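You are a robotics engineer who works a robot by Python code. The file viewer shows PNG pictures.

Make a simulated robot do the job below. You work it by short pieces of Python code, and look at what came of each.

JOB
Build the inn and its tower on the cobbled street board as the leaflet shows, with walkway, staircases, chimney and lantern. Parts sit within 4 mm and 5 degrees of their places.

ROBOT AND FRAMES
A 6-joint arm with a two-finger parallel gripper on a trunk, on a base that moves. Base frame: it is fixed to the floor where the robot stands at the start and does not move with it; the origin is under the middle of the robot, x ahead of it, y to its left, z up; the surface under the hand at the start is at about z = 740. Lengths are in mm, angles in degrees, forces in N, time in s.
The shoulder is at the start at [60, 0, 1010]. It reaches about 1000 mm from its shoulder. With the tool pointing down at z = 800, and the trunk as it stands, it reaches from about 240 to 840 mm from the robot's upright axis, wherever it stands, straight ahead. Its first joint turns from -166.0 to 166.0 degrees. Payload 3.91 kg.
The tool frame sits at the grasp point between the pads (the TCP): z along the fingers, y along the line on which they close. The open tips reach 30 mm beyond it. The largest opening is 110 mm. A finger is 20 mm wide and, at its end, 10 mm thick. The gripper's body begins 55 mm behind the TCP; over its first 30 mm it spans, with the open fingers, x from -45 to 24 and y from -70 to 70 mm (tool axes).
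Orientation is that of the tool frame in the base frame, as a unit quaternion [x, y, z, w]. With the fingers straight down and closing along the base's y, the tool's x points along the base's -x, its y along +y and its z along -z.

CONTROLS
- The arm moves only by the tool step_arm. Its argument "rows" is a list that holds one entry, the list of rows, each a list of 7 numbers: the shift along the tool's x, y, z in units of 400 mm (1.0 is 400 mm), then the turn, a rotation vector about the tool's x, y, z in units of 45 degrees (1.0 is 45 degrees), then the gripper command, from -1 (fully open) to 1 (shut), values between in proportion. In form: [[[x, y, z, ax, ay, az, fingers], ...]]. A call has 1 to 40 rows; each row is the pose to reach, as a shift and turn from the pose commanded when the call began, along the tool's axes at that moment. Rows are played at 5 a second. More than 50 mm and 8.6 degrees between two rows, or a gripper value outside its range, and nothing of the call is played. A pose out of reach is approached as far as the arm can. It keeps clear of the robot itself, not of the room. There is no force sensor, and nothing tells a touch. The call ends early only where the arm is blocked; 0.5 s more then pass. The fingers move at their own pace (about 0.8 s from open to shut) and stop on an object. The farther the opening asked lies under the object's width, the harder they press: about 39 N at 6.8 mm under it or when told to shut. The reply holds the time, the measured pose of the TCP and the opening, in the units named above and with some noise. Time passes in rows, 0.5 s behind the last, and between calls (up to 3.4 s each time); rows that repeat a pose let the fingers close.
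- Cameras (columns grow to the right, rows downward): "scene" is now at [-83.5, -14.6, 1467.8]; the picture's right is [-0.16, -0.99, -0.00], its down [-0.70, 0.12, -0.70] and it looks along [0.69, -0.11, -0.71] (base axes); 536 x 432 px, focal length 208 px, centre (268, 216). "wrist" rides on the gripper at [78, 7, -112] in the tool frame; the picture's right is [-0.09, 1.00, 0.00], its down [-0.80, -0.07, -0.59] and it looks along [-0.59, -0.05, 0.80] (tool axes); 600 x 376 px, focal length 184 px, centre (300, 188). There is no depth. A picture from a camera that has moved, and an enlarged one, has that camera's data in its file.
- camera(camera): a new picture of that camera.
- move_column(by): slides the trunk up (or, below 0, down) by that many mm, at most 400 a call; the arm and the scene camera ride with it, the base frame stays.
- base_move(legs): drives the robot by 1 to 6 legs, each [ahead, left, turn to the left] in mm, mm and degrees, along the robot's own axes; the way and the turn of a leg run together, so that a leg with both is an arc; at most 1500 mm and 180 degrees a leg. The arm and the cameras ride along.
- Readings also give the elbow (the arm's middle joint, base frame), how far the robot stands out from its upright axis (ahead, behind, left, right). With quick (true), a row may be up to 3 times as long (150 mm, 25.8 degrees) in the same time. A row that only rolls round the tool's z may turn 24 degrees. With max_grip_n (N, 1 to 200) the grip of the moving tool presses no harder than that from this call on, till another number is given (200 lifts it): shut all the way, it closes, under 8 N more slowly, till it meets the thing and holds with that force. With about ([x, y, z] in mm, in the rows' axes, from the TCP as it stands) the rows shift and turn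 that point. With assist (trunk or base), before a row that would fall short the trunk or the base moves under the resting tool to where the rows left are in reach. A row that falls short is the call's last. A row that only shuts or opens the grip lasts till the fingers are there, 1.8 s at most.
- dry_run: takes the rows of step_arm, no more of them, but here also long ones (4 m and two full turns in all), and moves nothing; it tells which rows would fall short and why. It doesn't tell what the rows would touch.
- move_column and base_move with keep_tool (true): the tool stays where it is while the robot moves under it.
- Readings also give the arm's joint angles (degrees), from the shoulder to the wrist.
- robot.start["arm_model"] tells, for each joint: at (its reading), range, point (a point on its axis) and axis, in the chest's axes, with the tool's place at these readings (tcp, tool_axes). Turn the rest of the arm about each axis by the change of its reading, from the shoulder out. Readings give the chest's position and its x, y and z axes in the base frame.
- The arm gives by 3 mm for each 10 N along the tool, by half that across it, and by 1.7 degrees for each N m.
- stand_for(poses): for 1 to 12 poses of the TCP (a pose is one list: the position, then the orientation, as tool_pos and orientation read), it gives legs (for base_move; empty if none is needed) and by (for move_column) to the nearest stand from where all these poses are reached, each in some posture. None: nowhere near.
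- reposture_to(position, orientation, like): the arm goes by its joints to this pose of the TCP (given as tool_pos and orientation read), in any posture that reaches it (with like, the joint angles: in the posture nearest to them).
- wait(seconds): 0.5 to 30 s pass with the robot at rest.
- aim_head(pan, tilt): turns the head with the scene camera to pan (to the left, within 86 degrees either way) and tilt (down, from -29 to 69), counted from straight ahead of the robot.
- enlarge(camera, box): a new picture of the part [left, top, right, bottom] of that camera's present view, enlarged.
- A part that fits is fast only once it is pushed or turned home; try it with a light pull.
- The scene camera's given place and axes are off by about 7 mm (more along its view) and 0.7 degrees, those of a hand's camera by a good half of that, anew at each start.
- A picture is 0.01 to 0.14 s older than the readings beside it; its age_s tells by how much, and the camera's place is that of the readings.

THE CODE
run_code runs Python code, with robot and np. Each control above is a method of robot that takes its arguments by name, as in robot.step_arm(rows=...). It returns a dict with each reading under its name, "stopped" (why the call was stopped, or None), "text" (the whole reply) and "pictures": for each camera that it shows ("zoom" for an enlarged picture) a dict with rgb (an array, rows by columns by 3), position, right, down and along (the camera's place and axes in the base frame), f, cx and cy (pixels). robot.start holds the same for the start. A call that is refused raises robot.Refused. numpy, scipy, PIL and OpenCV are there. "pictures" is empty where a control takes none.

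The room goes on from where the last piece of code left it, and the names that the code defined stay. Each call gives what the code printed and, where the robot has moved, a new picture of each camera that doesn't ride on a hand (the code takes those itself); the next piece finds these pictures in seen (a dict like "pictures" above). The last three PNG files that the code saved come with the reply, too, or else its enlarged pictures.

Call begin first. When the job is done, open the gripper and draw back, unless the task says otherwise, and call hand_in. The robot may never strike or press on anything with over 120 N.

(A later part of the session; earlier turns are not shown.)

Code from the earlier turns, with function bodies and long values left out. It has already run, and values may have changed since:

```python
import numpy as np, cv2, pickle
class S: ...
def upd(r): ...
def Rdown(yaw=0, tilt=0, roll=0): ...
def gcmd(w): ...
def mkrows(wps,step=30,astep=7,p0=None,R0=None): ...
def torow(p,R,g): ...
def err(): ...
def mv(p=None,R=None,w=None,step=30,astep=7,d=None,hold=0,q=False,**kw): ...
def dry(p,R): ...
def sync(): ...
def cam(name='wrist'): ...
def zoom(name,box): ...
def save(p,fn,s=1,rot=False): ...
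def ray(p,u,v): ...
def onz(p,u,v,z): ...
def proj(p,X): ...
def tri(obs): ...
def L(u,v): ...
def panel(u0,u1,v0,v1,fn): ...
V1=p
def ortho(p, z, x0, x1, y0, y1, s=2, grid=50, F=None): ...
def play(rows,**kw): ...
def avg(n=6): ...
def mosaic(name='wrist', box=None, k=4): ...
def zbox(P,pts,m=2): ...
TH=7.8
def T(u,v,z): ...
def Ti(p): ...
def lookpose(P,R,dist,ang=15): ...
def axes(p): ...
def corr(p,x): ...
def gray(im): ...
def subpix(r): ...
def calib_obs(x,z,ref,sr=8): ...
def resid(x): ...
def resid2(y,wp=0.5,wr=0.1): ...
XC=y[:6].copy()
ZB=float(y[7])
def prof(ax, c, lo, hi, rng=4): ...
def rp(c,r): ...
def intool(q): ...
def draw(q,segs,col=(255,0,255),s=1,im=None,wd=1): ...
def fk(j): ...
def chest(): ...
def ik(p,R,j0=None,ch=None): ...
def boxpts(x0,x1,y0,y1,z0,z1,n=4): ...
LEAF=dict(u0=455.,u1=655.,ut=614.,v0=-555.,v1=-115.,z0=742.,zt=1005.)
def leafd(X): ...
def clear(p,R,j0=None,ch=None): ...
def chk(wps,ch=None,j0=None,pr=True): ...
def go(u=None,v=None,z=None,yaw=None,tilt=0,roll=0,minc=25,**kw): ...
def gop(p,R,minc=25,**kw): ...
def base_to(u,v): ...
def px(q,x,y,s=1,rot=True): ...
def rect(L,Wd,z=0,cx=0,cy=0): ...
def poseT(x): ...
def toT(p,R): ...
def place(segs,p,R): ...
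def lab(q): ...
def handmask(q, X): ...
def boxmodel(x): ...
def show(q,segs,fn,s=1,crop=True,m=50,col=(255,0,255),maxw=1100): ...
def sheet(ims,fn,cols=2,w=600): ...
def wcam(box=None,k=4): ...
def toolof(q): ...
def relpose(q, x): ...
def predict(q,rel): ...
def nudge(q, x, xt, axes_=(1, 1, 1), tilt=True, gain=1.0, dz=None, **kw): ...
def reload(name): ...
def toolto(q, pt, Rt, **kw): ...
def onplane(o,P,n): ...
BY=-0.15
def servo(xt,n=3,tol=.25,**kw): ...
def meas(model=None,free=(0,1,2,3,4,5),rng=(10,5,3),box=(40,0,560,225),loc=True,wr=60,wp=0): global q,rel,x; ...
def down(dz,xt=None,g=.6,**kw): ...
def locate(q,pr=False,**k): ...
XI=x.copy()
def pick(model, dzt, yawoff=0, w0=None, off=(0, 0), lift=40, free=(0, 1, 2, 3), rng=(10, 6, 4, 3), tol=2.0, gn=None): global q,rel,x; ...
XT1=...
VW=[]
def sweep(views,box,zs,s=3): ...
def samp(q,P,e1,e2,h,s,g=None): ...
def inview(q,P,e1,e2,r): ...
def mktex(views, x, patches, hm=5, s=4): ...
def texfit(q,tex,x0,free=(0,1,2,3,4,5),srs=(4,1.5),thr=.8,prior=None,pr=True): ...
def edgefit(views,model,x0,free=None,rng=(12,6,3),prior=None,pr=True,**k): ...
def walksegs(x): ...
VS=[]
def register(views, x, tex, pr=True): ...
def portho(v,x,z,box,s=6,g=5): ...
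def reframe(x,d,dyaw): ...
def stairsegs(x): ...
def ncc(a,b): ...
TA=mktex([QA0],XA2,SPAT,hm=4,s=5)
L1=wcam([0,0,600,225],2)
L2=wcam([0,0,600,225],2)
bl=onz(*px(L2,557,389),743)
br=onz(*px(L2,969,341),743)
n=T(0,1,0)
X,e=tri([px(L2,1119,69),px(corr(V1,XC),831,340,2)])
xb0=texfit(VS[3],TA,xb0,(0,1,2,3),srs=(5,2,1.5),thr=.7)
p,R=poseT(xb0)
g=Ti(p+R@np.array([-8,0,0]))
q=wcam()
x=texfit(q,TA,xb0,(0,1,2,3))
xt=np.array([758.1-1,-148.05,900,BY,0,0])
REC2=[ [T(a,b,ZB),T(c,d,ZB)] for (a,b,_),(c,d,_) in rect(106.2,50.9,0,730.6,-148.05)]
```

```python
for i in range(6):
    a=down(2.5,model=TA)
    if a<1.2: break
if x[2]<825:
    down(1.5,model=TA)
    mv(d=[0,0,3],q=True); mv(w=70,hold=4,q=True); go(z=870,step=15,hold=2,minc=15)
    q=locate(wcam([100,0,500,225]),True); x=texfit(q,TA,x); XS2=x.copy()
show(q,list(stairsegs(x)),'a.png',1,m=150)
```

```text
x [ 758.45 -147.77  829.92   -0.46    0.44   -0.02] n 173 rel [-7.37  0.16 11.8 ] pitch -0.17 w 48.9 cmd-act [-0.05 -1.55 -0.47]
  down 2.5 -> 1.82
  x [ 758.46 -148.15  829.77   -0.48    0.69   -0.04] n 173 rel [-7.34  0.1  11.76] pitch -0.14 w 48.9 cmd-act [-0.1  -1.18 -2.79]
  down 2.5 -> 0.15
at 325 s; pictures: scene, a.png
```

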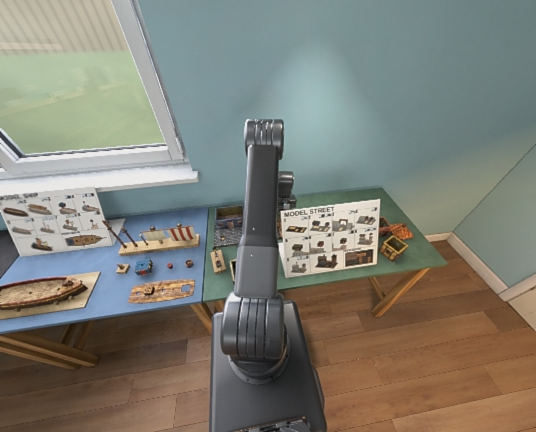

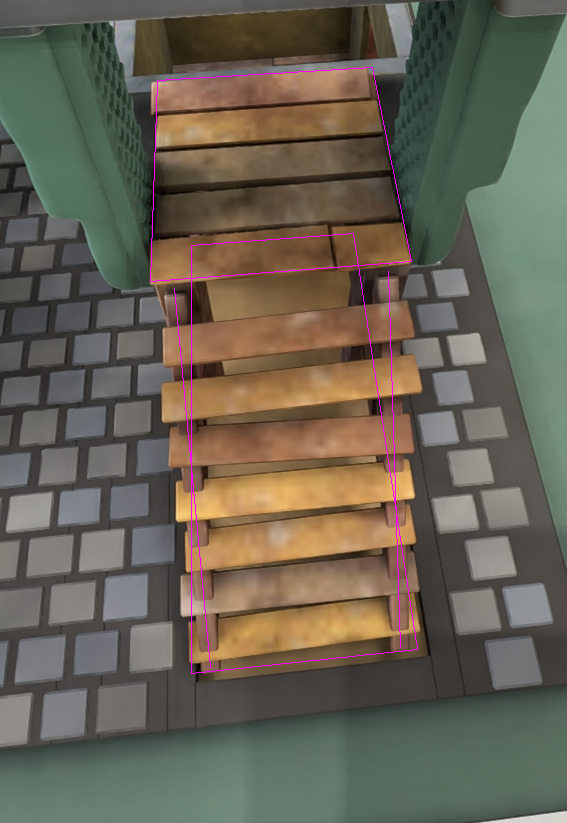

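```python
src18=r'''
def feet(x,pts):
    p,R=poseT(x[:6]); return np.array([Ti(p+R@np.array(a,float)) for a in pts])
def align(xt,pts,n=8,tol=.35,gain=.7,**kw):
    # iterate until the given points of the part are within tol (horizontally) of their places
    for i in range(n+1):
        d=(feet(x,pts)-feet(xt,pts)); m=np.abs(d[:,:2]).max()
        if (m<tol and abs(d[:,2].mean())<1.2) or i==n: break
        nudge(q,x,xt,hold=3,step=12,gain=gain if m<2 else 1.,dz=-d[:,2].mean() if abs(d[:,2].mean())>.8 else 0.); meas(**kw)
    print('  aligned: max %.2f'%m,d.mean(0)); return m
'''
open('h.py','a').write(src18); exec(src18)
SF=[(24,24,-73.1),(24,-24,-73.1),(-79,24,-73.1),(-79,-24,-73.1)]
mv(d=[0,0,5],q=True,hold=2); meas(TA)
xt=np.array([757.9,-148.15,832,BY,0,0]); m=align(xt,SF,tol=.5,model=TA)
for i in range(6):
    a=down(2.5,model=TA)
    if a<1.2: break
if x[2]<825:
    down(1.5,model=TA)
    mv(d=[0,0,3],q=True); mv(w=70,hold=4,q=True); go(z=870,step=15,hold=2,minc=15)
    q=locate(wcam([100,0,500,225]),True); x=texfit(q,TA,x); XS2=x.copy()
show(q,list(stairsegs(x)),'a.png',1,m=150)
```

```text
x [ 758.31 -148.37  831.83   -0.52    0.41   -0.05] n 168 rel [-7.34  0.12 11.77] pitch -0.15 w 48.9 cmd-act [ 0.06 -1.    0.15]
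  nudge [-0.28  0.18  0.01] [-0.29 -0.01  0.26]
  x [ 758.35 -147.95  832.17    0.02   -0.05    0.06] n 169 rel [-7.33  0.14 11.75] pitch -0.10 w 48.9 cmd-act [-0.3  -1.25 -0.18]
  aligned: max 0.45 [0.38 0.04 0.2 ]
  x [ 758.29 -147.76  829.21    0.     -0.04    0.07] n 175 rel [-7.32  0.12 11.75] pitch -0.13 w 48.9 cmd-act [-0.25 -1.46  0.28]
  down 2.5 -> 2.96
  x [ 758.11 -148.11  827.25   -0.02   -0.04    0.05] n 174 rel [-7.31  0.1  11.73] pitch -0.10 w 48.9 cmd-act [-0.08 -1.13 -0.24]
  down 2.5 -> 1.96
  x [ 758.01 -148.48  824.28   -0.03   -0.03    0.01] n 168 rel [-7.3   0.1  11.73] pitch -0.09 w 48.9 cmd-act [ 0.02 -0.76  0.23]
  down 2.5 -> 2.97
  x [ 758.05 -148.27  824.13   -0.02   -0.11    0.06] n 171 rel [-7.34  0.13 11.78] pitch -0.15 w 48.9 cmd-act [ 0.03 -0.96 -2.17]
  down 2.5 -> 0.15
  x [ 758.09 -148.25  824.15   -0.01   -0.12    0.04] n 173 rel [-7.34  0.09 11.77] pitch -0.12 w 48.9 cmd-act [-0.02 -1.01 -3.67]
  down 1.5 -> -0.01
t 334.0 T [ 750.2  -147.68  870.2 ] err [-0.74  1.61  0.2 ] [-0.14  0.23  0.08] w 69.7 j [ 12.  64.  68.  -0.  48. -12.] clr 22
loc n 244 d [ 0.27 -0.71 -0.17] [0.06 0.02 0.02] med px 0.16
tex [ 758.18 -148.08  823.91   -0.08   -0.19    0.11] n 188 med px 0.43
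at 334 s; pictures: scene, a.png
```

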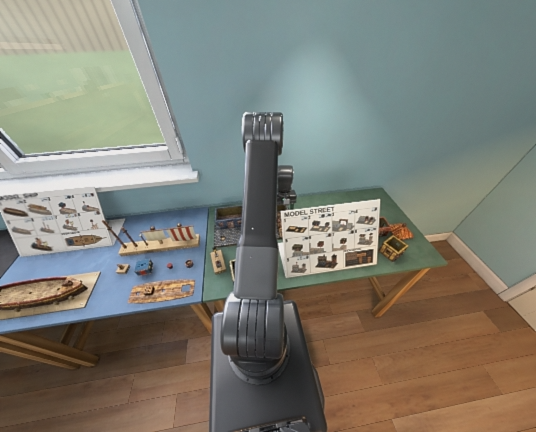

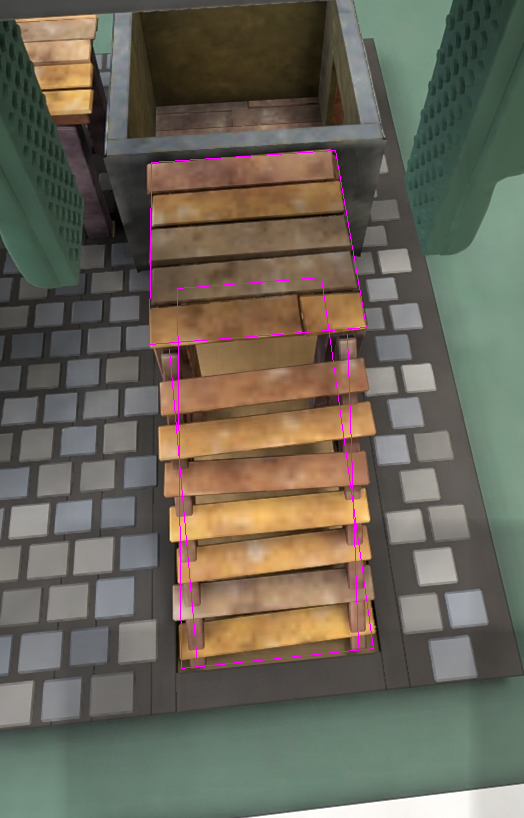

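```python
go(z=960,minc=15); go(770,-60,1040,0); go(640,50,1080,0,w=110)
base_to(40,60)
VU=[]
go(520,50,920,0,hold=1); VU.append(wcam())
go(505,48,910,97,hold=1); VU.append(wcam())
go(505,48,910,10); go(505,48,910,-83,hold=1); VU.append(wcam())
xu=edgefit(VU,boxmodel,[499.6,48.1,812,97,0,0,149,99,5.8],[0,1,2,3,6,7,8],rng=(8,5,3,3),vfree=.5)
show(VU[2],boxmodel(xu),'a.png',1.5); show(VU[0],boxmodel(xu),'b.png',1.5)
```

```text
t 335.1 T [ 749.49 -149.9   960.3 ] err [-1.14 -0.69  0.3 ] [-0.14  0.23  0.08] w 69.7 j [ 12.  56.  67.  -0.  56. -12.] clr 25
t 336.6 T [ 769.45  -60.18 1038.8 ] err [-0.52 -0.26 -1.2 ] [-0.23 -0.02  0.22] w 69.7 j [ 4. 49. 66. -0. 65. -3.] clr 73
t 338.3 T [ 638.77   51.28 1079.4 ] err [-1.39  1.1  -0.6 ] [ 0.24 -0.21  0.11] w 109.8 j [-9. 31. 91.  0. 58.  9.] clr 78
base [  39.34   60.22 1123.7 ] 8.140636304929965 None tool [ 564.2   72.1 1080. ]
t 341.5 T [519.86  49.   922.  ] err [-0.   -1.01  2.  ] [-0.24  0.21 -0.23] w 109.8 j [ -7.  46. 103.  -0.  31.   8.] clr 76
t 344.6 T [505.72  45.99 909.2 ] err [ 0.99 -1.89 -0.8 ] [ 0.07  0.09 -0.01] w 109.8 j [ -7.  46. 106.   0.  28. -90.] clr 67
t 347.6 T [505.38  46.44 908.7 ] err [ 0.59 -1.49 -1.3 ] [-0.34 -0.05 -0.08] w 109.8 j [ -7.  46. 106.  -1.  28.  -2.] clr 77
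t 350.7 T [505.31  46.65 909.5 ] err [ 0.49 -1.29 -0.5 ] [-0.11  0.23 -0.17] w 109.8 j [ -7.  46. 106.  -0.  28.  91.] clr 76
fit [500.    49.28 810.39  97.03   0.     0.   149.34  99.02   5.24] n [240, 240, 210] med px 0.23 dv [0.38 0.57 0.27]
at 351 s; pictures: scene, a.png, b.png
```

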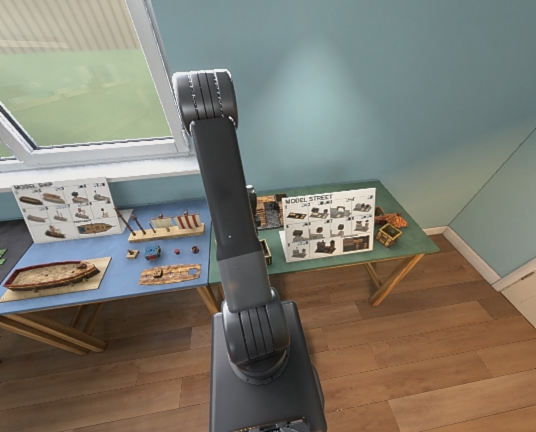

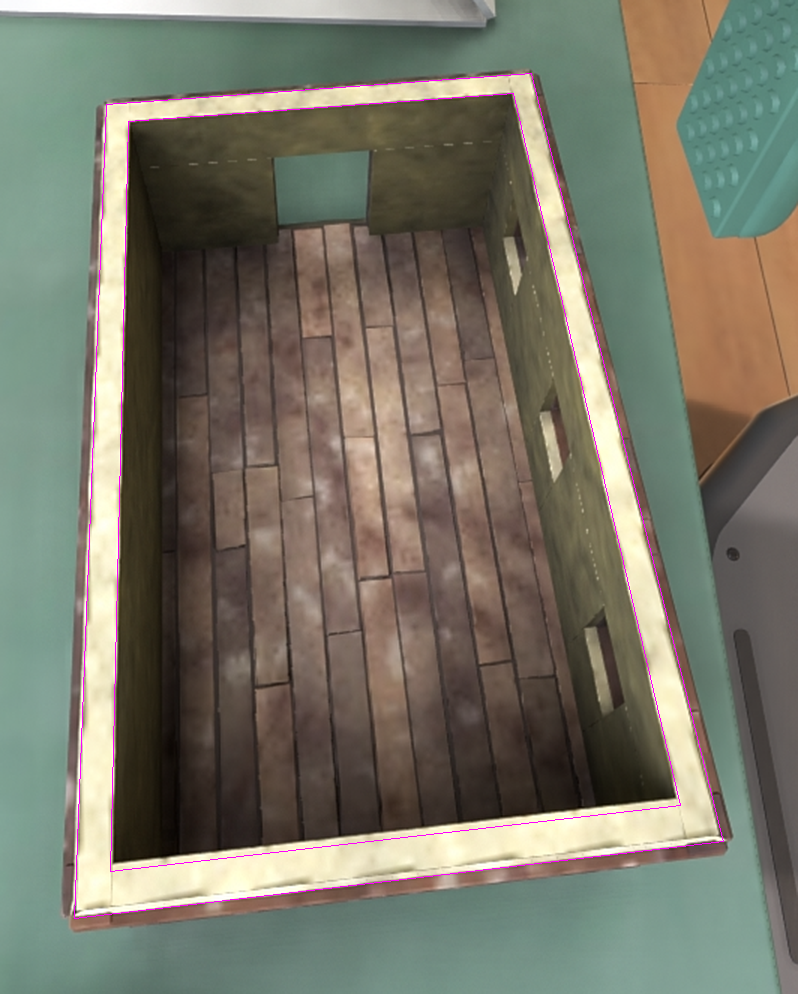

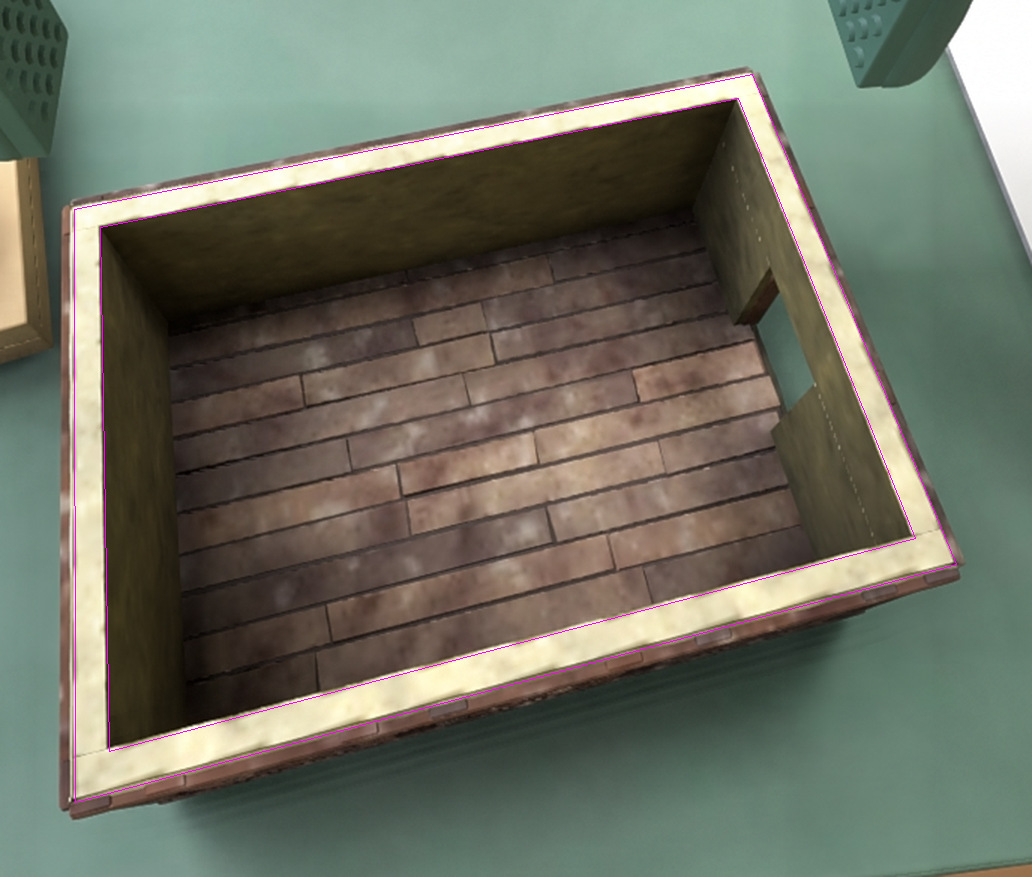

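```python
def inner(x): 
    p,R=poseT(x[:6]); return place(rect(x[6],x[7]),p,R)
xi=edgefit([VW[0],VW[1],VW[2],VW[3]],inner,[499.8,48.8,811.5,97,0,0,138,88],[0,1,2,3,6,7],rng=(8,5,3,3))
xi2=edgefit(VU,inner,xi,[0,1,2,3],rng=(8,5,3,3),vfree=.5); print(S.dv)
xi3=edgefit(VU,inner,xi,[0,1,2,3,6,7],rng=(8,5,3,3),vfree=.5)
show(VW[3],inner(xi),'a.png',1)
```

```text
fit [499.51  48.25 812.28  97.06   0.     0.   137.68  87.82] n [70, 16, 38, 105] med px 0.19 
fit [499.78  48.98 811.77  97.03   0.     0.   137.68  87.82] n [120, 120, 120] med px 0.14 dv [0.66 0.77 0.72]
[[-0.02  0.66  0.37]
 [-0.24 -0.77  0.35]
 [ 0.26  0.11 -0.72]]
fit [499.84  48.97 810.88  97.03   0.     0.   138.26  88.21] n [120, 120, 120] med px 0.14 dv [0.67 0.45 0.71]
at 351 s; pictures: a.png
```

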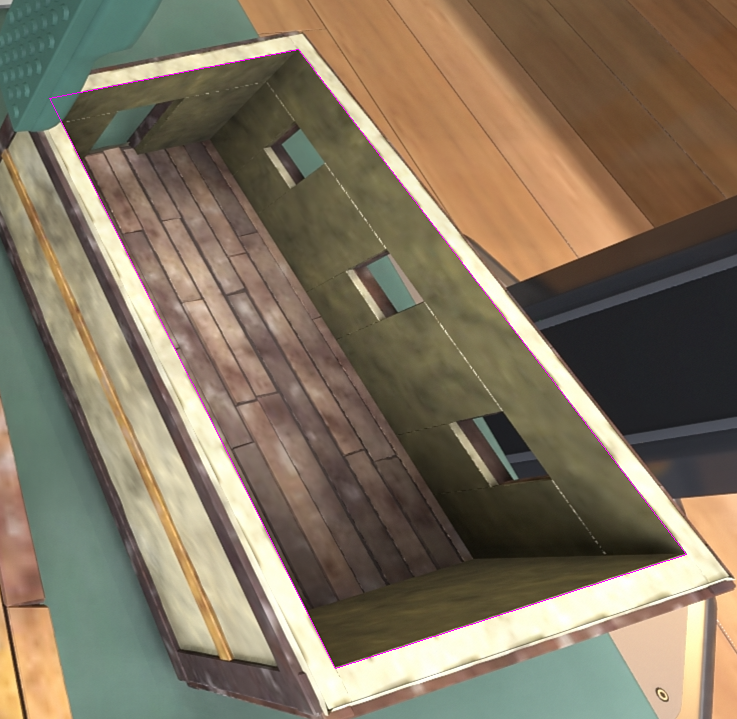

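```python
xu=xi2.copy(); xu[6:8]=[137.6,87.8]
go(500,49,910,10); go(xu[0],xu[1],900,xu[3]); go(z=852,hold=2)
q=wcam(); x=edgefit([q],inner,xu,[0,1,2,3],rng=(10,6,3)); print(relpose(q,x)[0])
toolto(q,T(x[0],x[1],x[2]+35),Rdown(TH+x[3]),hold=2)
q=wcam(); x=edgefit([q],inner,x,[0,1,2,3],rng=(10,6,3)); e=relpose(q,x)[0]; print(e)
show(q,inner(x),'a.png',.8,m=150)
if np.abs(e[:2]).max()<1.5:
    pick(inner,16,0)
show(q,inner(x),'b.png',.8,m=150)
```

```text
t 353.8 T [500.29  47.64 909.2 ] err [ 0.48 -1.3  -0.8 ] [-0.26  0.19  0.15] w 109.8 j [ -7.  46. 106.  -0.  27.  -2.] clr 78
t 357.5 T [500.4   46.22 899.5 ] err [ 0.99 -2.65 -0.5 ] [-0.07 -0.09 -0.13] w 109.8 j [ -7.  48. 107.  -0.  26. -89.] clr 67
t 358.4 T [498.99  46.21 852.3 ] err [-0.41 -2.85  0.3 ] [-0.07 -0.09 -0.13] w 109.8 j [ -7.  55. 106.  -0.  19. -90.] clr 50
fit [499.63  47.74 811.29  96.98   0.     0.   137.6   87.8 ] n [90] med px 0.13 
[-2.86  0.81 40.07]
t 359.1 T [497.73  48.09 845.7 ] err [-0.43 -3.68 -1.23] [ 0.    0.   -0.08] w 109.8 j [ -7.  56. 106.  -0.  19. -90.] clr 52
fit [498.42  49.17 812.15  97.06   0.     0.   137.6   87.8 ] n [58] med px 0.16 
[-0.07 -0.24 34.74]
t 360.0 T [498.69  49.18 828.2 ] err [ 0.18 -2.59  0.01] [ 0.    0.   -0.07] w 109.8 j [ -7.  58. 105.  -0.  16. -89.] clr 48
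fit [500.02  48.08 811.88  97.05   0.     0.   137.6   87.8 ] n [80] med px 0.14 
before closing [-0.03  0.18  0.34]
fit [499.98  48.6  811.89  97.07   0.     0.   137.6   87.8 ] n [80] med px 0.16 
closed [ 0.25  0.09 15.63] 98.7 roll -0.16 pitch 0.18
t 363.5 T [498.74  50.28 867.  ] err [ 0.08 -1.49 -1.19] [-0.23 -0.11 -0.16] w 98.7 j [ -8.  52. 107.  -0.  21. -88.] clr 58
  x [500.36  49.91 850.67  97.08  -0.16  -0.21] n 80 rel [ 0.26  0.12 15.72] pitch 0.01 w 98.7 cmd-act [-1.53  1.54  1.8 ]
at 364 s; pictures: scene, a.png, b.png
```

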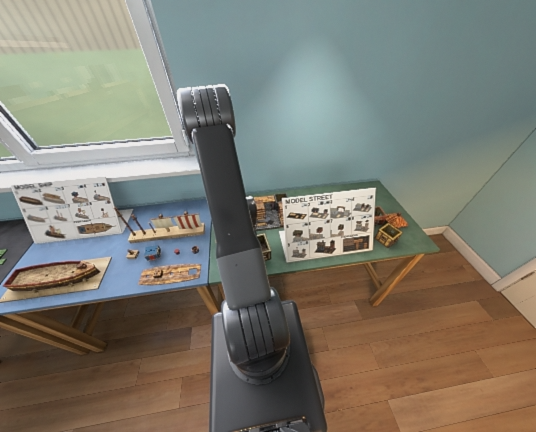

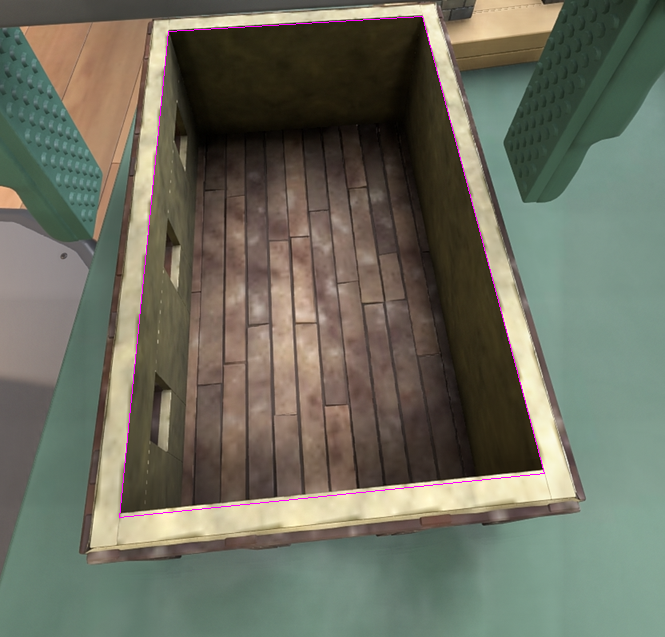

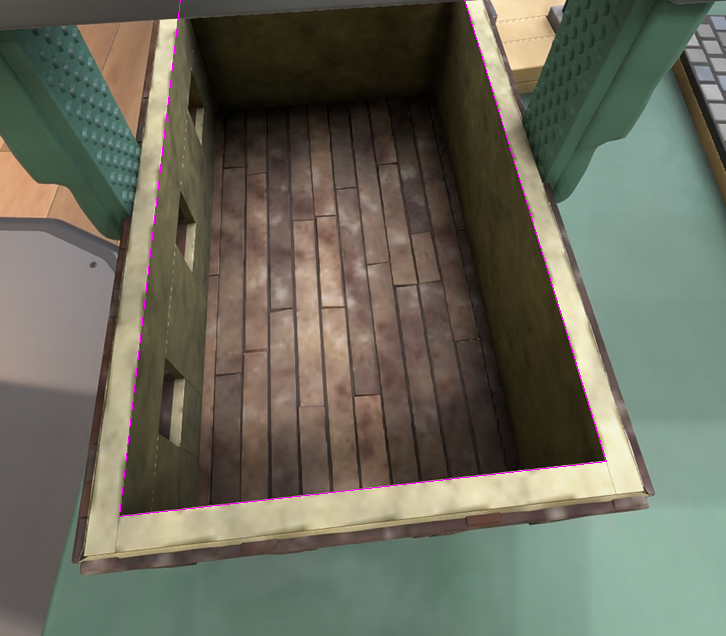

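```python
go(z=980); go(540,60,1000,90)
base_to(115,60)
go(715,110,990,90,hold=2); meas(inner)
xc=edgefit([q],boxmodel,XI,[0,1,2,3],rng=(5,3)); show(q,list(boxmodel(xc)),'a.png',1,m=250)
go(824,120,950,90,hold=2); meas(inner)
BF=[(68,43,-70),(68,-43,-70),(-68,43,-70),(-68,-43,-70)]
xt=np.array([823.85,120.1,905,89.75,0,0]); servo(xt,1,model=inner)
xt[2]=895; m=align(xt,BF,tol=.5,model=inner)
show(q,inner(x),'b.png',1,crop=False)
```

```text
t 364.7 T [498.76  48.26 979.1 ] err [ 0.38 -3.49 -0.9 ] [-0.23 -0.11 -0.16] w 98.7 j [ -8.  36. 106.  -0.  37. -89.] clr 72
t 365.5 T [539.51  57.61 999.3 ] err [-0.16 -2.43 -0.7 ] [-0.32 -0.02  0.23] w 98.7 j [ -8.  37.  98.  -0.  44. -82.] clr 105
base [ 115.43   59.38 1124.  ] 8.140636304929965 None tool [615.75  56.36 999.3 ]
t 368.4 T [713.17 110.33 989.9 ] err [-1.86  0.08 -0.1 ] [-0.09  0.08 -0.26] w 98.7 j [-12.  47.  80.  -0.  53. -77.] clr 104
  x [714.25 110.07 974.59  89.96  -0.18   0.1 ] n 80 rel [ 0.26  0.12 15.72] pitch 0.04 w 98.7 cmd-act [ 0.61 -0.39 -0.31]
fit [825.28 120.07 820.18  89.83   0.01   0.02 147.72  98.04   5.23] n [144] med px 0.27 
t 369.8 T [823.08 121.32 951.1 ] err [-1.09  1.18  1.1 ] [-0.09  0.08 -0.26] w 98.7 j [-11.  62.  57.  -0.  62. -78.] clr 159
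  x [823.79 120.73 934.7   89.97  -0.16   0.25] n 80 rel [ 0.27  0.13 15.7 ] pitch 0.05 w 98.7 cmd-act [ 0.01 -1.05 -0.41]
  nudge [ -0.01  -0.67 -29.7 ] [ 0.19 -0.23 -0.22]
  x [823.53 120.32 904.85  90.     0.21  -0.25] n 80 rel [ 0.27  0.13 15.71] pitch 0.05 w 98.7 cmd-act [ 0.4  -1.22 -0.26]
  off [-0.32  0.22 -0.15  0.25  0.21 -0.25]
  nudge [ 0.27 -0.12 -9.85] [-0.17  0.15 -0.18]
  x [823.69 119.44 894.57  90.     0.21  -0.22] n 80 rel [ 0.27  0.13 15.71] pitch 0.05 w 98.7 cmd-act [ 0.51 -0.45  0.17]
  nudge [ 0.16  0.5  -0.  ] [-0.17  0.14 -0.17]
  x [824.41 119.89 894.84  89.49  -0.1    0.25] n 80 rel [ 0.27  0.13 15.72] pitch 0.04 w 98.7 cmd-act [-0.2  -0.49 -0.11]
  nudge [-0.44  0.13  0.  ] [ 0.1  -0.16  0.18]
  x [823.35 120.07 894.6   89.83  -0.17  -0.05] n 80 rel [ 0.27  0.13 15.71] pitch 0.05 w 98.7 cmd-act [ 0.51 -0.56  0.14]
  nudge [ 0.36 -0.01  0.  ] [ 0.11  0.05 -0.06]
  x [824.31 120.46 894.48  89.84  -0.18   0.01] n 80 rel [ 0.27  0.13 15.71] pitch 0.05 w 98.7 cmd-act [-0.11 -0.97  0.26]
  nudge [-0.32 -0.29  0.  ] [ 0.13  0.01 -0.06]
  x [824.11 119.82 894.48  89.83   0.29  -0.02] n 80 rel [ 0.27  0.13 15.71] pitch 0.05 w 98.7 cmd-act [-0.23 -0.48  0.25]
  aligned: max 0.38 [ 0.29  0.07 -0.52]
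at 376 s; pictures: scene, a.png, b.png
```

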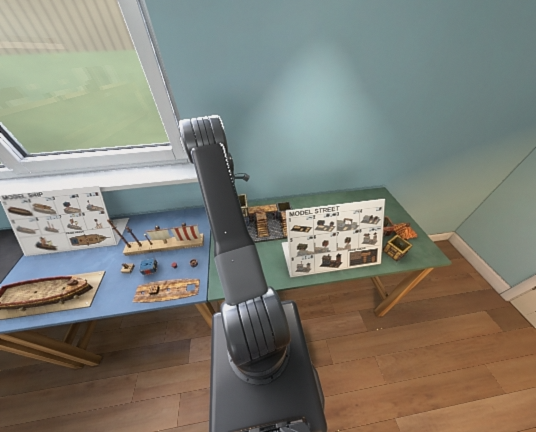

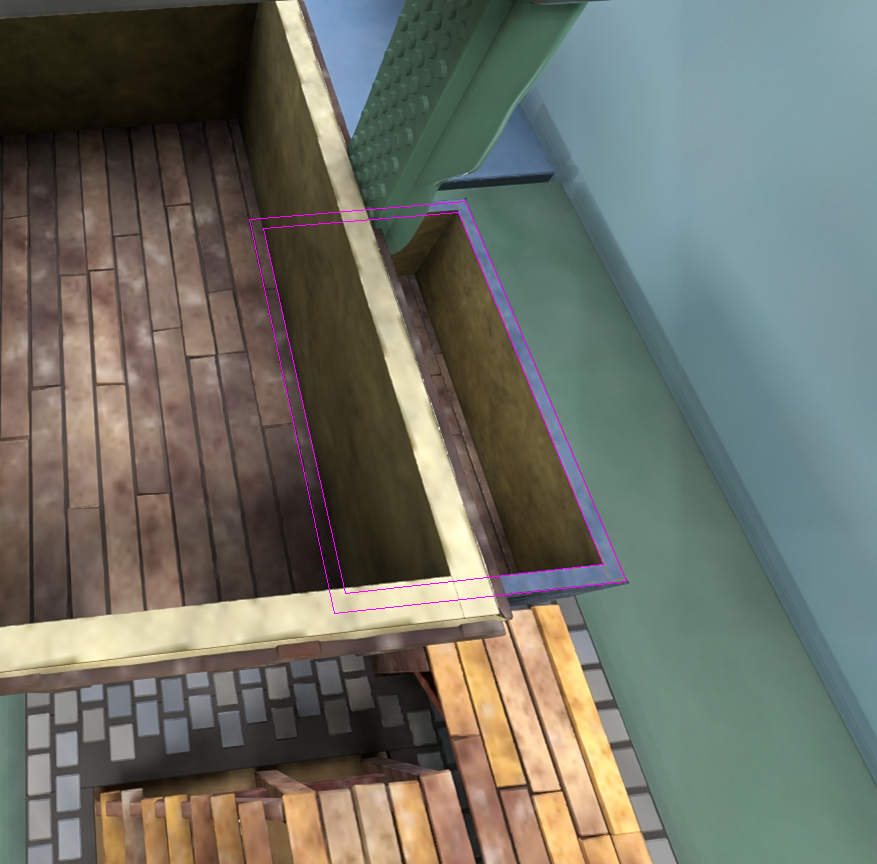

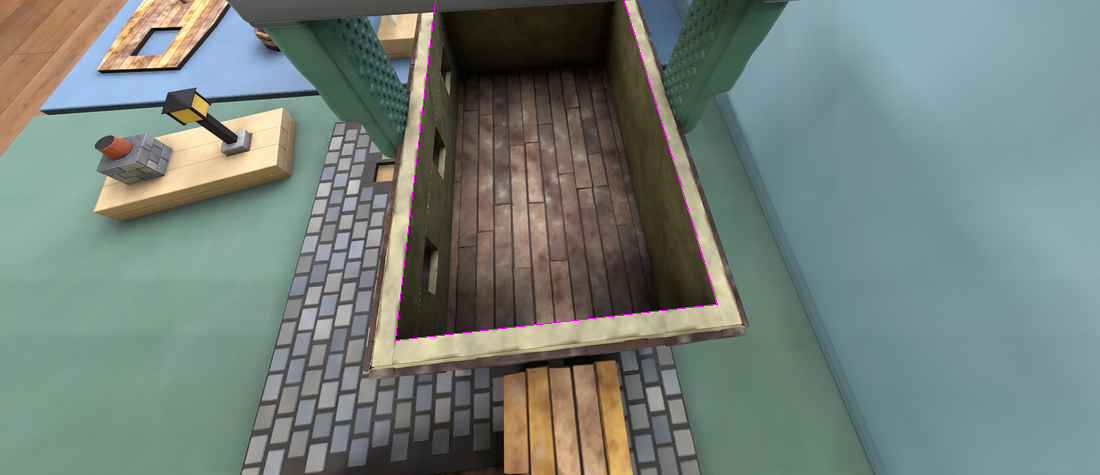

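```python
for i in range(6):
    a=down(2.5,model=inner)
    if a<1.2: break
if x[2]<889.5:
    down(2,model=inner)
    mv(d=[0,0,3.5],q=True); mv(w=110,hold=4,q=True); go(z=960,step=15,hold=2)
    go(770,110,950,0,15,hold=2)
    q=locate(wcam([100,0,500,225]),True); x=edgefit([q],inner,x,[0,1,2,3,4,5],rng=(8,4,3)); XU=x.copy()
    show(q,list(inner(x))+list(boxmodel(XI))+[[T(770,50,756),T(770,50,757)]],'a.png',1.5,m=60)
else: show(q,inner(x),'a.png',1,m=150)
```

```text
x [824.19 120.33 892.41  89.83   0.29   0.01] n 80 rel [ 0.27  0.13 15.71] pitch 0.05 w 98.7 cmd-act [-0.31 -0.99 -0.18]
  down 2.5 -> 2.07
  x [823.85 120.18 889.48  89.83   0.3   -0.02] n 80 rel [ 0.27  0.13 15.71] pitch 0.05 w 98.7 cmd-act [ 0.04 -0.84  0.26]
  down 2.5 -> 2.94
  x [823.6  119.91 887.66  89.85   0.05   0.05] n 80 rel [ 0.27  0.13 15.71] pitch 0.06 w 98.7 cmd-act [ 0.27 -0.64 -0.43]
  down 2.5 -> 1.82
  x [823.88 120.01 887.41  89.86   0.01   0.29] n 80 rel [ 0.27  0.13 15.71] pitch 0.04 w 98.7 cmd-act [-0.07 -0.75 -2.67]
  down 2.5 -> 0.25
  x [823.91 120.04 887.39  89.86   0.     0.3 ] n 80 rel [ 0.27  0.13 15.71] pitch 0.04 w 98.7 cmd-act [-0.11 -0.77 -4.65]
  down 2.0 -> 0.02
t 382.6 T [822.4 120.8 960.6] err [-1.77  1.03  0.6 ] [-0.11  0.13  0.09] w 110.1 j [-11.  61.  56.   0.  63. -79.] clr 207
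t 385.9 T [769.06 110.85 950.1 ] err [-1.05  0.72  0.1 ] [-0.11  0.02  0.05] w 110.1 j [-12.  52.  81.  -6.  32.  17.] clr 154
loc n 363 d [-0.49  0.06 -1.03] [ 0.05 -0.03 -0.02] med px 0.14
fit [823.36 120.15 888.03  89.79   0.01  -0.12 137.6   87.8 ] n [101] med px 0.12
at 386 s; pictures: scene, a.png
```

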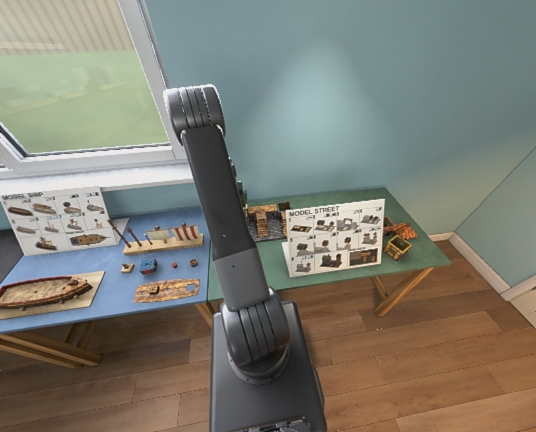

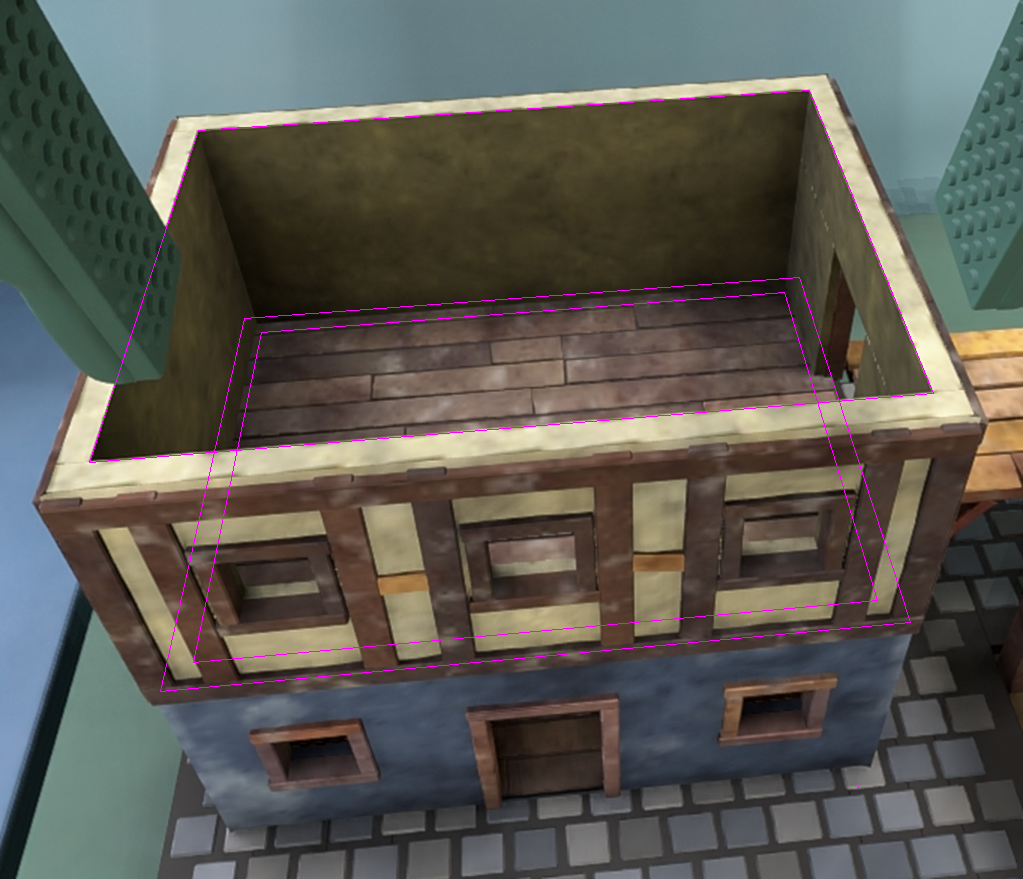

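```python
go(740,100,1050,0); go(600,60,1140,0)
base_to(110,-700)
VR=[]
go(620,-680,1100,0); go(650,-660,930,0,hold=1); VR.append(wcam())
go(650,-650,910,80,hold=1); VR.append(wcam())
go(640,-660,910,150,hold=1); VR.append(wcam())
sheet([np.rot90(v['rgb'],2) for v in VR],'a.png',1,800)
```

```text
t 387.2 T [ 739.22  100.81 1051.6 ] err [-0.88  0.7   1.6 ] [-0.11 -0.12  0.11] w 110.1 j [-10.  44.  73.  -0.  63.  11.] clr 164
t 388.9 T [ 598.67   59.91 1141.8 ] err [-1.31 -0.27  1.8 ] [-0.11 -0.01  0.11] w 110.1 j [-8. 22. 93. -0. 65.  9.] clr 127
base [ 112.51 -700.25 1124.9 ] 8.41857219007408 None tool [ 596.43 -696.99 1140.8 ]
t 394.0 T [ 620.74 -678.62 1100.4 ] err [0.55 1.46 0.4 ] [-0.13  0.22  0.22] w 110.1 j [-10.  28.  92.  -0.  60.  11.] clr 100
t 395.8 T [ 651.72 -658.04  929.7 ] err [ 1.44  2.18 -0.3 ] [-0.13  0.22  0.22] w 110.1 j [-12.  48.  93.  -0.  39.  12.] clr 53
t 398.5 T [ 651.28 -647.98  910.6 ] err [1.   2.17 0.6 ] [-0.09 -0.24  0.09] w 110.1 j [-13.  51.  93.  -0.  36. -66.] clr 41
t 401.1 T [ 640.52 -660.24  910.5 ] err [ 0.55 -0.16  0.5 ] [-0.02 -0.11  0.19] w 110.1 j [ -12.   50.   94.    0.   35. -138.] clr 49
at 401 s; pictures: scene, a.png
```

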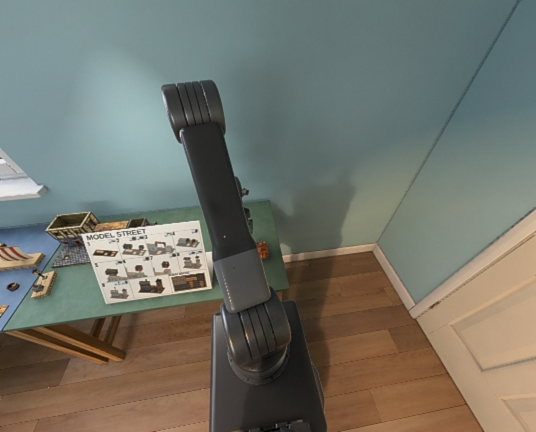

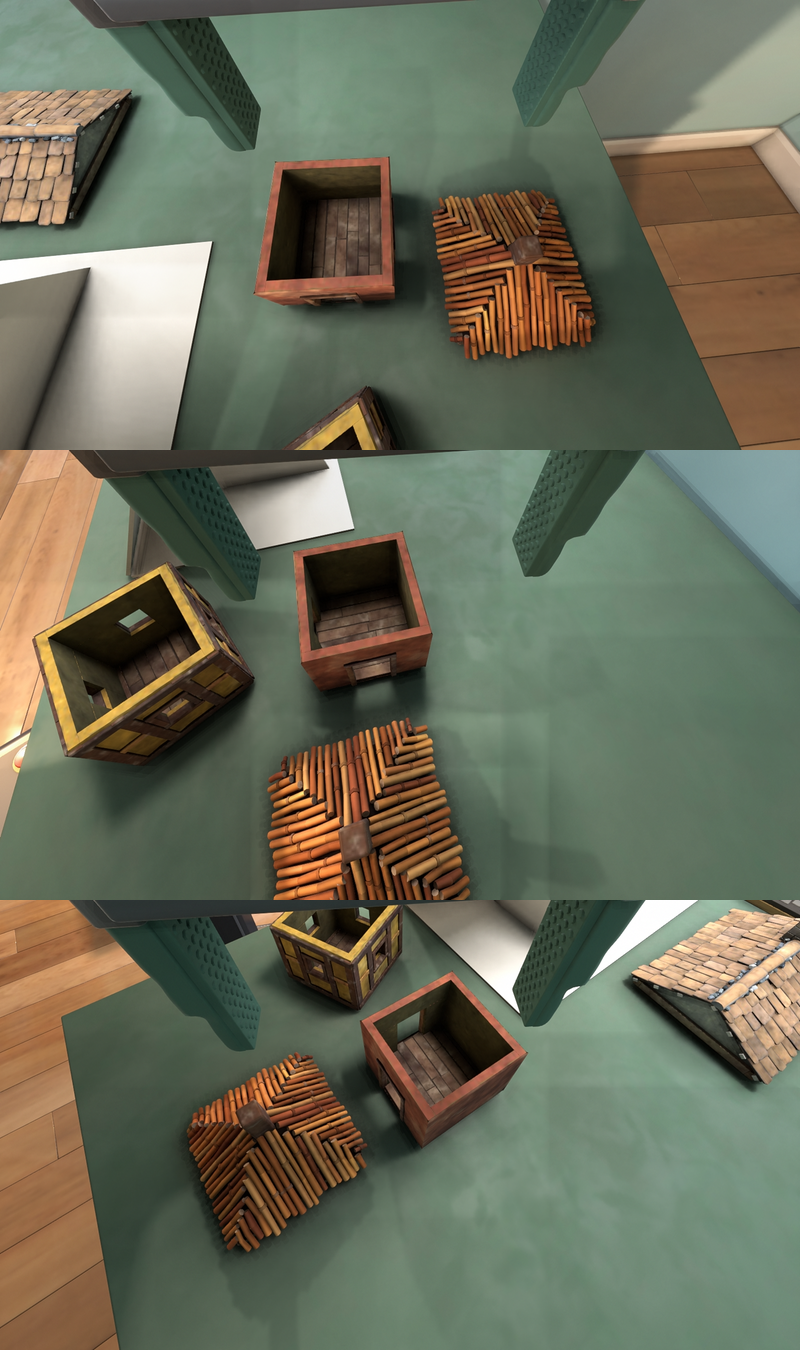

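```python
a,b,c=VR
C=[tri([px(a,255,295,.5),px(b,293,551-450,.5),px(c,452,973-900,.5)]),tri([px(a,275,162,.5),px(b,402,532-450,.5),px(c,527,1053-900,.5)]),tri([px(a,389,156,.5),px(b,432,633-450,.5),px(c,425,1124-900,.5)]),tri([px(a,395,287,.5),px(b,301,662-450,.5),px(c,361,1022-900,.5)])]
for X,e in C: print(Ti(X),e)
C=np.array([Ti(X) for X,e in C]); d=C[1]-C[0]+C[2]-C[3]
x0=np.r_[C.mean(0),90+np.degrees(np.arctan2(d[1],d[0])),0,0,72.85,72.85,4.95]
xr=edgefit(VR,boxmodel,x0,[0,1,2,3],rng=(8,5,3,3),vfree=.5)
edgefit(VR,boxmodel,xr,[0,1,2,3,6,7,8],rng=(5,3,3),vfree=.5)
go(xr[0],xr[1]-20,910,xr[3],w=98); go(xr[0],xr[1],900,minc=15); go(z=xr[2]+40,hold=2,minc=15)
q=wcam(); x=edgefit([q],boxmodel,xr,[0,1,2,3],rng=(10,6,3)); e=relpose(q,x)[0]; print(e)
show(q,boxmodel(x),'a.png',1,m=200)
if np.abs(e[:2]).max()<4 and S.O[0][0].sum()>150:
    pick(boxmodel,14,0)
show(q,boxmodel(x),'b.png',.8,m=150)
```

```text
[ 602.09 -580.62  807.83] [0.9, 1.8, 1.2]
[ 676.56 -584.15  809.73] [0.4, 0.7, 0.7]
[ 673.93 -659.06  811.18] [0.6, 1.4, 1.7]
[ 599.4  -655.36  808.87] [1.6, 1.7, 0.7]
fit [ 638.1  -620.07  811.12   87.81    0.      0.     72.85   72.85    4.95] n [240, 240, 240] med px 0.32 dv [0.87 0.72 0.69]
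fit [ 638.05 -619.63  810.04   87.83    0.      0.     73.57   73.59    5.25] n [238, 240, 240] med px 0.22 dv [0.49 0.74 0.89]
t 403.3 T [ 640.39 -639.12  910.8 ] err [2.13 1.25 0.8 ] [ 0.08 -0.08 -0.09] w 98.1 j [-14.  50.  94.   0.  35. -73.] clr 59
t 403.9 T [ 639.46 -620.12  899.5 ] err [ 1.35  0.13 -0.5 ] [-0.08 -0.08  0.07] w 98.1 j [-17.  52.  94.   0.  34. -70.] clr 45
Traceback (most recent call last):
  File "code67", line 9, in <module>
    go(xr[0],xr[1]-20,910,xr[3],w=98); go(xr[0],xr[1],900,minc=15); go(z=xr[2]+40,hold=2,minc=15)
                                                                    ~~^^^^^^^^^^^^^^^^^^^^^^^^^^^
RuntimeError: leaflet [ 638.1  -620.07  851.12] {'upper': np.float64(317.77507755933476), 'fore': np.float64(6.882057643502954), 'wrist': np.float64(6.882057643502954), 'hand': np.float64(44.424529307493)}
at 404 s; pictures: scene
```

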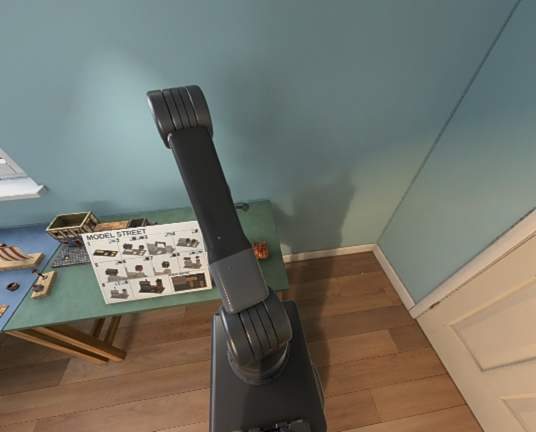

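```python
t=open('h.py').read()
t=t.replace("def pick(model,dzt,yawoff=0,w0=None,","def pick(model,dzt,yawoff=0,tilt=0,").replace("toolto(q,pt,Rdown(TH+x[3]+yawoff),hold=2","toolto(q,pt,Rdown(TH+x[3]+yawoff,tilt),hold=2")
open('h.py','w').write(t); reload('pick')
p,R=poseT(xr[:6]); g=Ti(p+R@np.array([-6.5,0,0]))
chk([(T(g[0],g[1],z),Rdown(TH+xr[3],18)) for z in (900,850,822)])
go(g[0],g[1],900,xr[3],18); go(z=xr[2]+42,hold=2,minc=20)
q=wcam(); x=edgefit([q],boxmodel,xr,[0,1,2,3],rng=(10,6,3)); print(x[:3]-xr[:3])
show(q,boxmodel(x),'a.png',1,m=200)
if np.abs(x[:2]-xr[:2]).max()<4 and S.O[0][0].sum()>150:
    pick(boxmodel,10,0,18,off=(-6.5,0))
show(q,boxmodel(x),'b.png',.8,m=150)
```

```text
[ 637.85 -626.56  900.  ] j [  -7.   52.   91.   30.   38. -103.] e 0.0 {'upper': 351, 'fore': 102, 'wrist': 92, 'hand': 71}
[ 637.85 -626.56  850.  ] j [  -7.   58.   89.   33.   34. -108.] e 0.0 {'upper': 323, 'fore': 75, 'wrist': 75, 'hand': 70}
[ 637.85 -626.56  822.  ] j [  -7.   62.   88.   35.   32. -111.] e 0.0 {'upper': 306, 'fore': 67, 'wrist': 67, 'hand': 70}
t 405.0 T [ 639.36 -625.96  898.5 ] err [ 1.41  0.8  -1.5 ] [ 0.25  0.11 -0.01] w 98.1 j [  -8.   52.   91.   30.   38. -103.] clr 57
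t 405.8 T [ 638.24 -625.3   852.5 ] err [ 0.21  1.3  -0.62] [-0.08  0.08  0.07] w 98.1 j [  -7.   58.   89.   33.   34. -108.] clr 70
fit [ 637.41 -620.31  811.04   87.81    0.      0.     72.85   72.85    4.95] n [240] med px 0.35 
[-0.7  -0.24 -0.09]
t 407.1 T [ 637.57 -626.52  823.4 ] err [1.84 0.51 0.43] [-0.08  0.08  0.07] w 98.1 j [  -7.   61.   88.   35.   32. -110.] clr 67
fit [ 638.99 -619.43  811.91   87.83    0.      0.     72.85   72.85    4.95] n [240] med px 0.38 
before closing [0.15 0.45 1.13]
fit [ 638.75 -620.01  812.7    87.68    0.      0.     72.85   72.85    4.95] n [214] med px 0.33 
closed [-2.93  0.12 11.97] 73.8 roll -0.17 pitch -17.61
t 410.8 T [ 636.66 -626.5   862.8 ] err [ 0.94  0.41 -0.17] [-0.08 -0.09  0.12] w 73.8 j [  -7.   56.   90.   32.   34. -107.] clr 70
  x [ 637.25 -619.93  851.29   87.73   -0.07   -0.21] n 210 rel [-2.99  0.14 12.06] pitch -17.54 w 73.8 cmd-act [-1.43 -0.33  1.12]
at 411 s; pictures: scene, a.png, b.png
```

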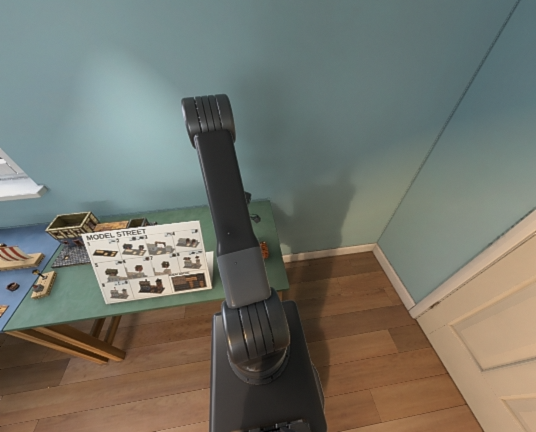

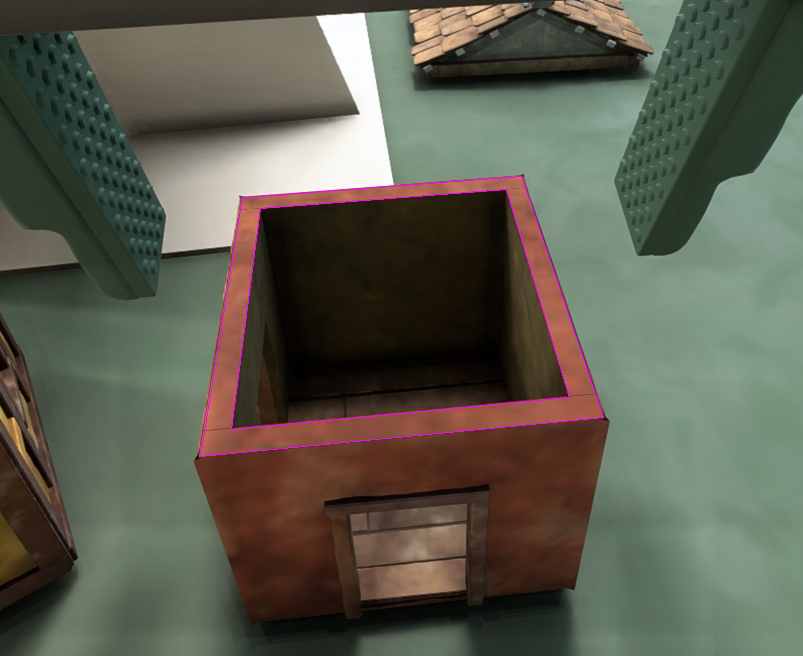

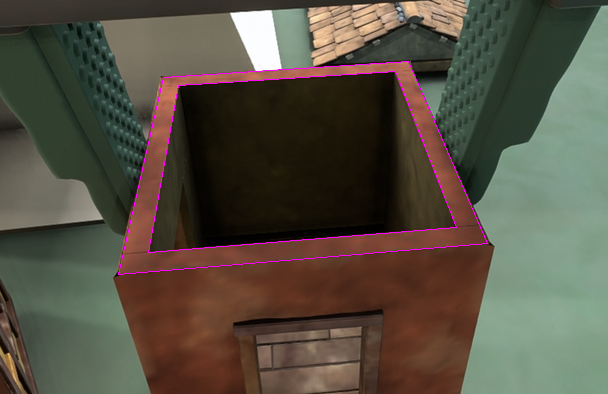

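```python
go(z=960); go(620,-680,1080,45,18); go(620,-700,1140,0,18)
base_to(115,40)
go(800,-50,1080,0,18); go(830,-50,960,hold=2); meas()
xc=edgefit([q],boxmodel,XT1,[0,1,3],rng=(6,3,3)); show(q,list(boxmodel(xc)),'a.png',1,m=250)
go(817,-148.6,945,hold=2); meas()
show(q,boxmodel(x),'b.png',1,crop=False)
```

```text
t 412.1 T [ 635.84 -626.59  961.2 ] err [0.14 0.21 1.2 ] [-0.17 -0.02  0.14] w 73.8 j [ -8.  44.  92.  26.  44. -98.] clr 71
t 413.9 T [ 622.46 -680.07 1079.5 ] err [ 2.45  0.26 -0.5 ] [-0.06 -0.01 -0.04] w 73.8 j [ -5.  26.  98.  17.  43. -51.] clr 79
t 415.7 T [ 620.4  -699.57 1140.1 ] err [0.34 0.48 0.1 ] [ 0.05 -0.11 -0.01] w 73.8 j [ -9.  18. 101.  -4.  43.  12.] clr 109
base [ 114.19   43.   1124.8 ] 8.459086780803386 None tool [ 621.88   41.48 1139.4 ]
t 422.0 T [ 802.11  -50.22 1082.2 ] err [2.12 0.06 2.2 ] [ 0.02 -0.22  0.21] w 73.8 j [ 3. 43. 71.  1. 48. -3.] clr 113
t 423.6 T [832.73 -51.39 959.8 ] err [ 2.89 -1.01 -0.2 ] [ 0.03 -0.34  0.21] w 73.8 j [ 3. 56. 69.  1. 37. -4.] clr 87
  x [838.8  -50.1  950.47   0.13   0.1   -0.38] n 216 rel [-2.75  0.13 11.72] pitch -17.54 w 73.8 cmd-act [-2.53  0.28 -0.75]
fit [ 823.72 -149.35  821.65   89.85    0.21    0.17   72.85   72.85    4.95] n [238] med px 0.42 
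t 424.8 T [ 819.17 -150.37  945.7 ] err [ 2.39 -1.45  0.7 ] [ 0.04 -0.22  0.1 ] w 73.8 j [ 13.  58.  66.   6.  38. -17.] clr 69
  x [ 826.09 -149.03  934.77    0.09    0.19   -0.46] n 216 rel [-2.68  0.14 11.67] pitch -17.56 w 73.8 cmd-act [-2.88  0.63 -0.  ]
at 425 s; pictures: scene, a.png, b.png
```

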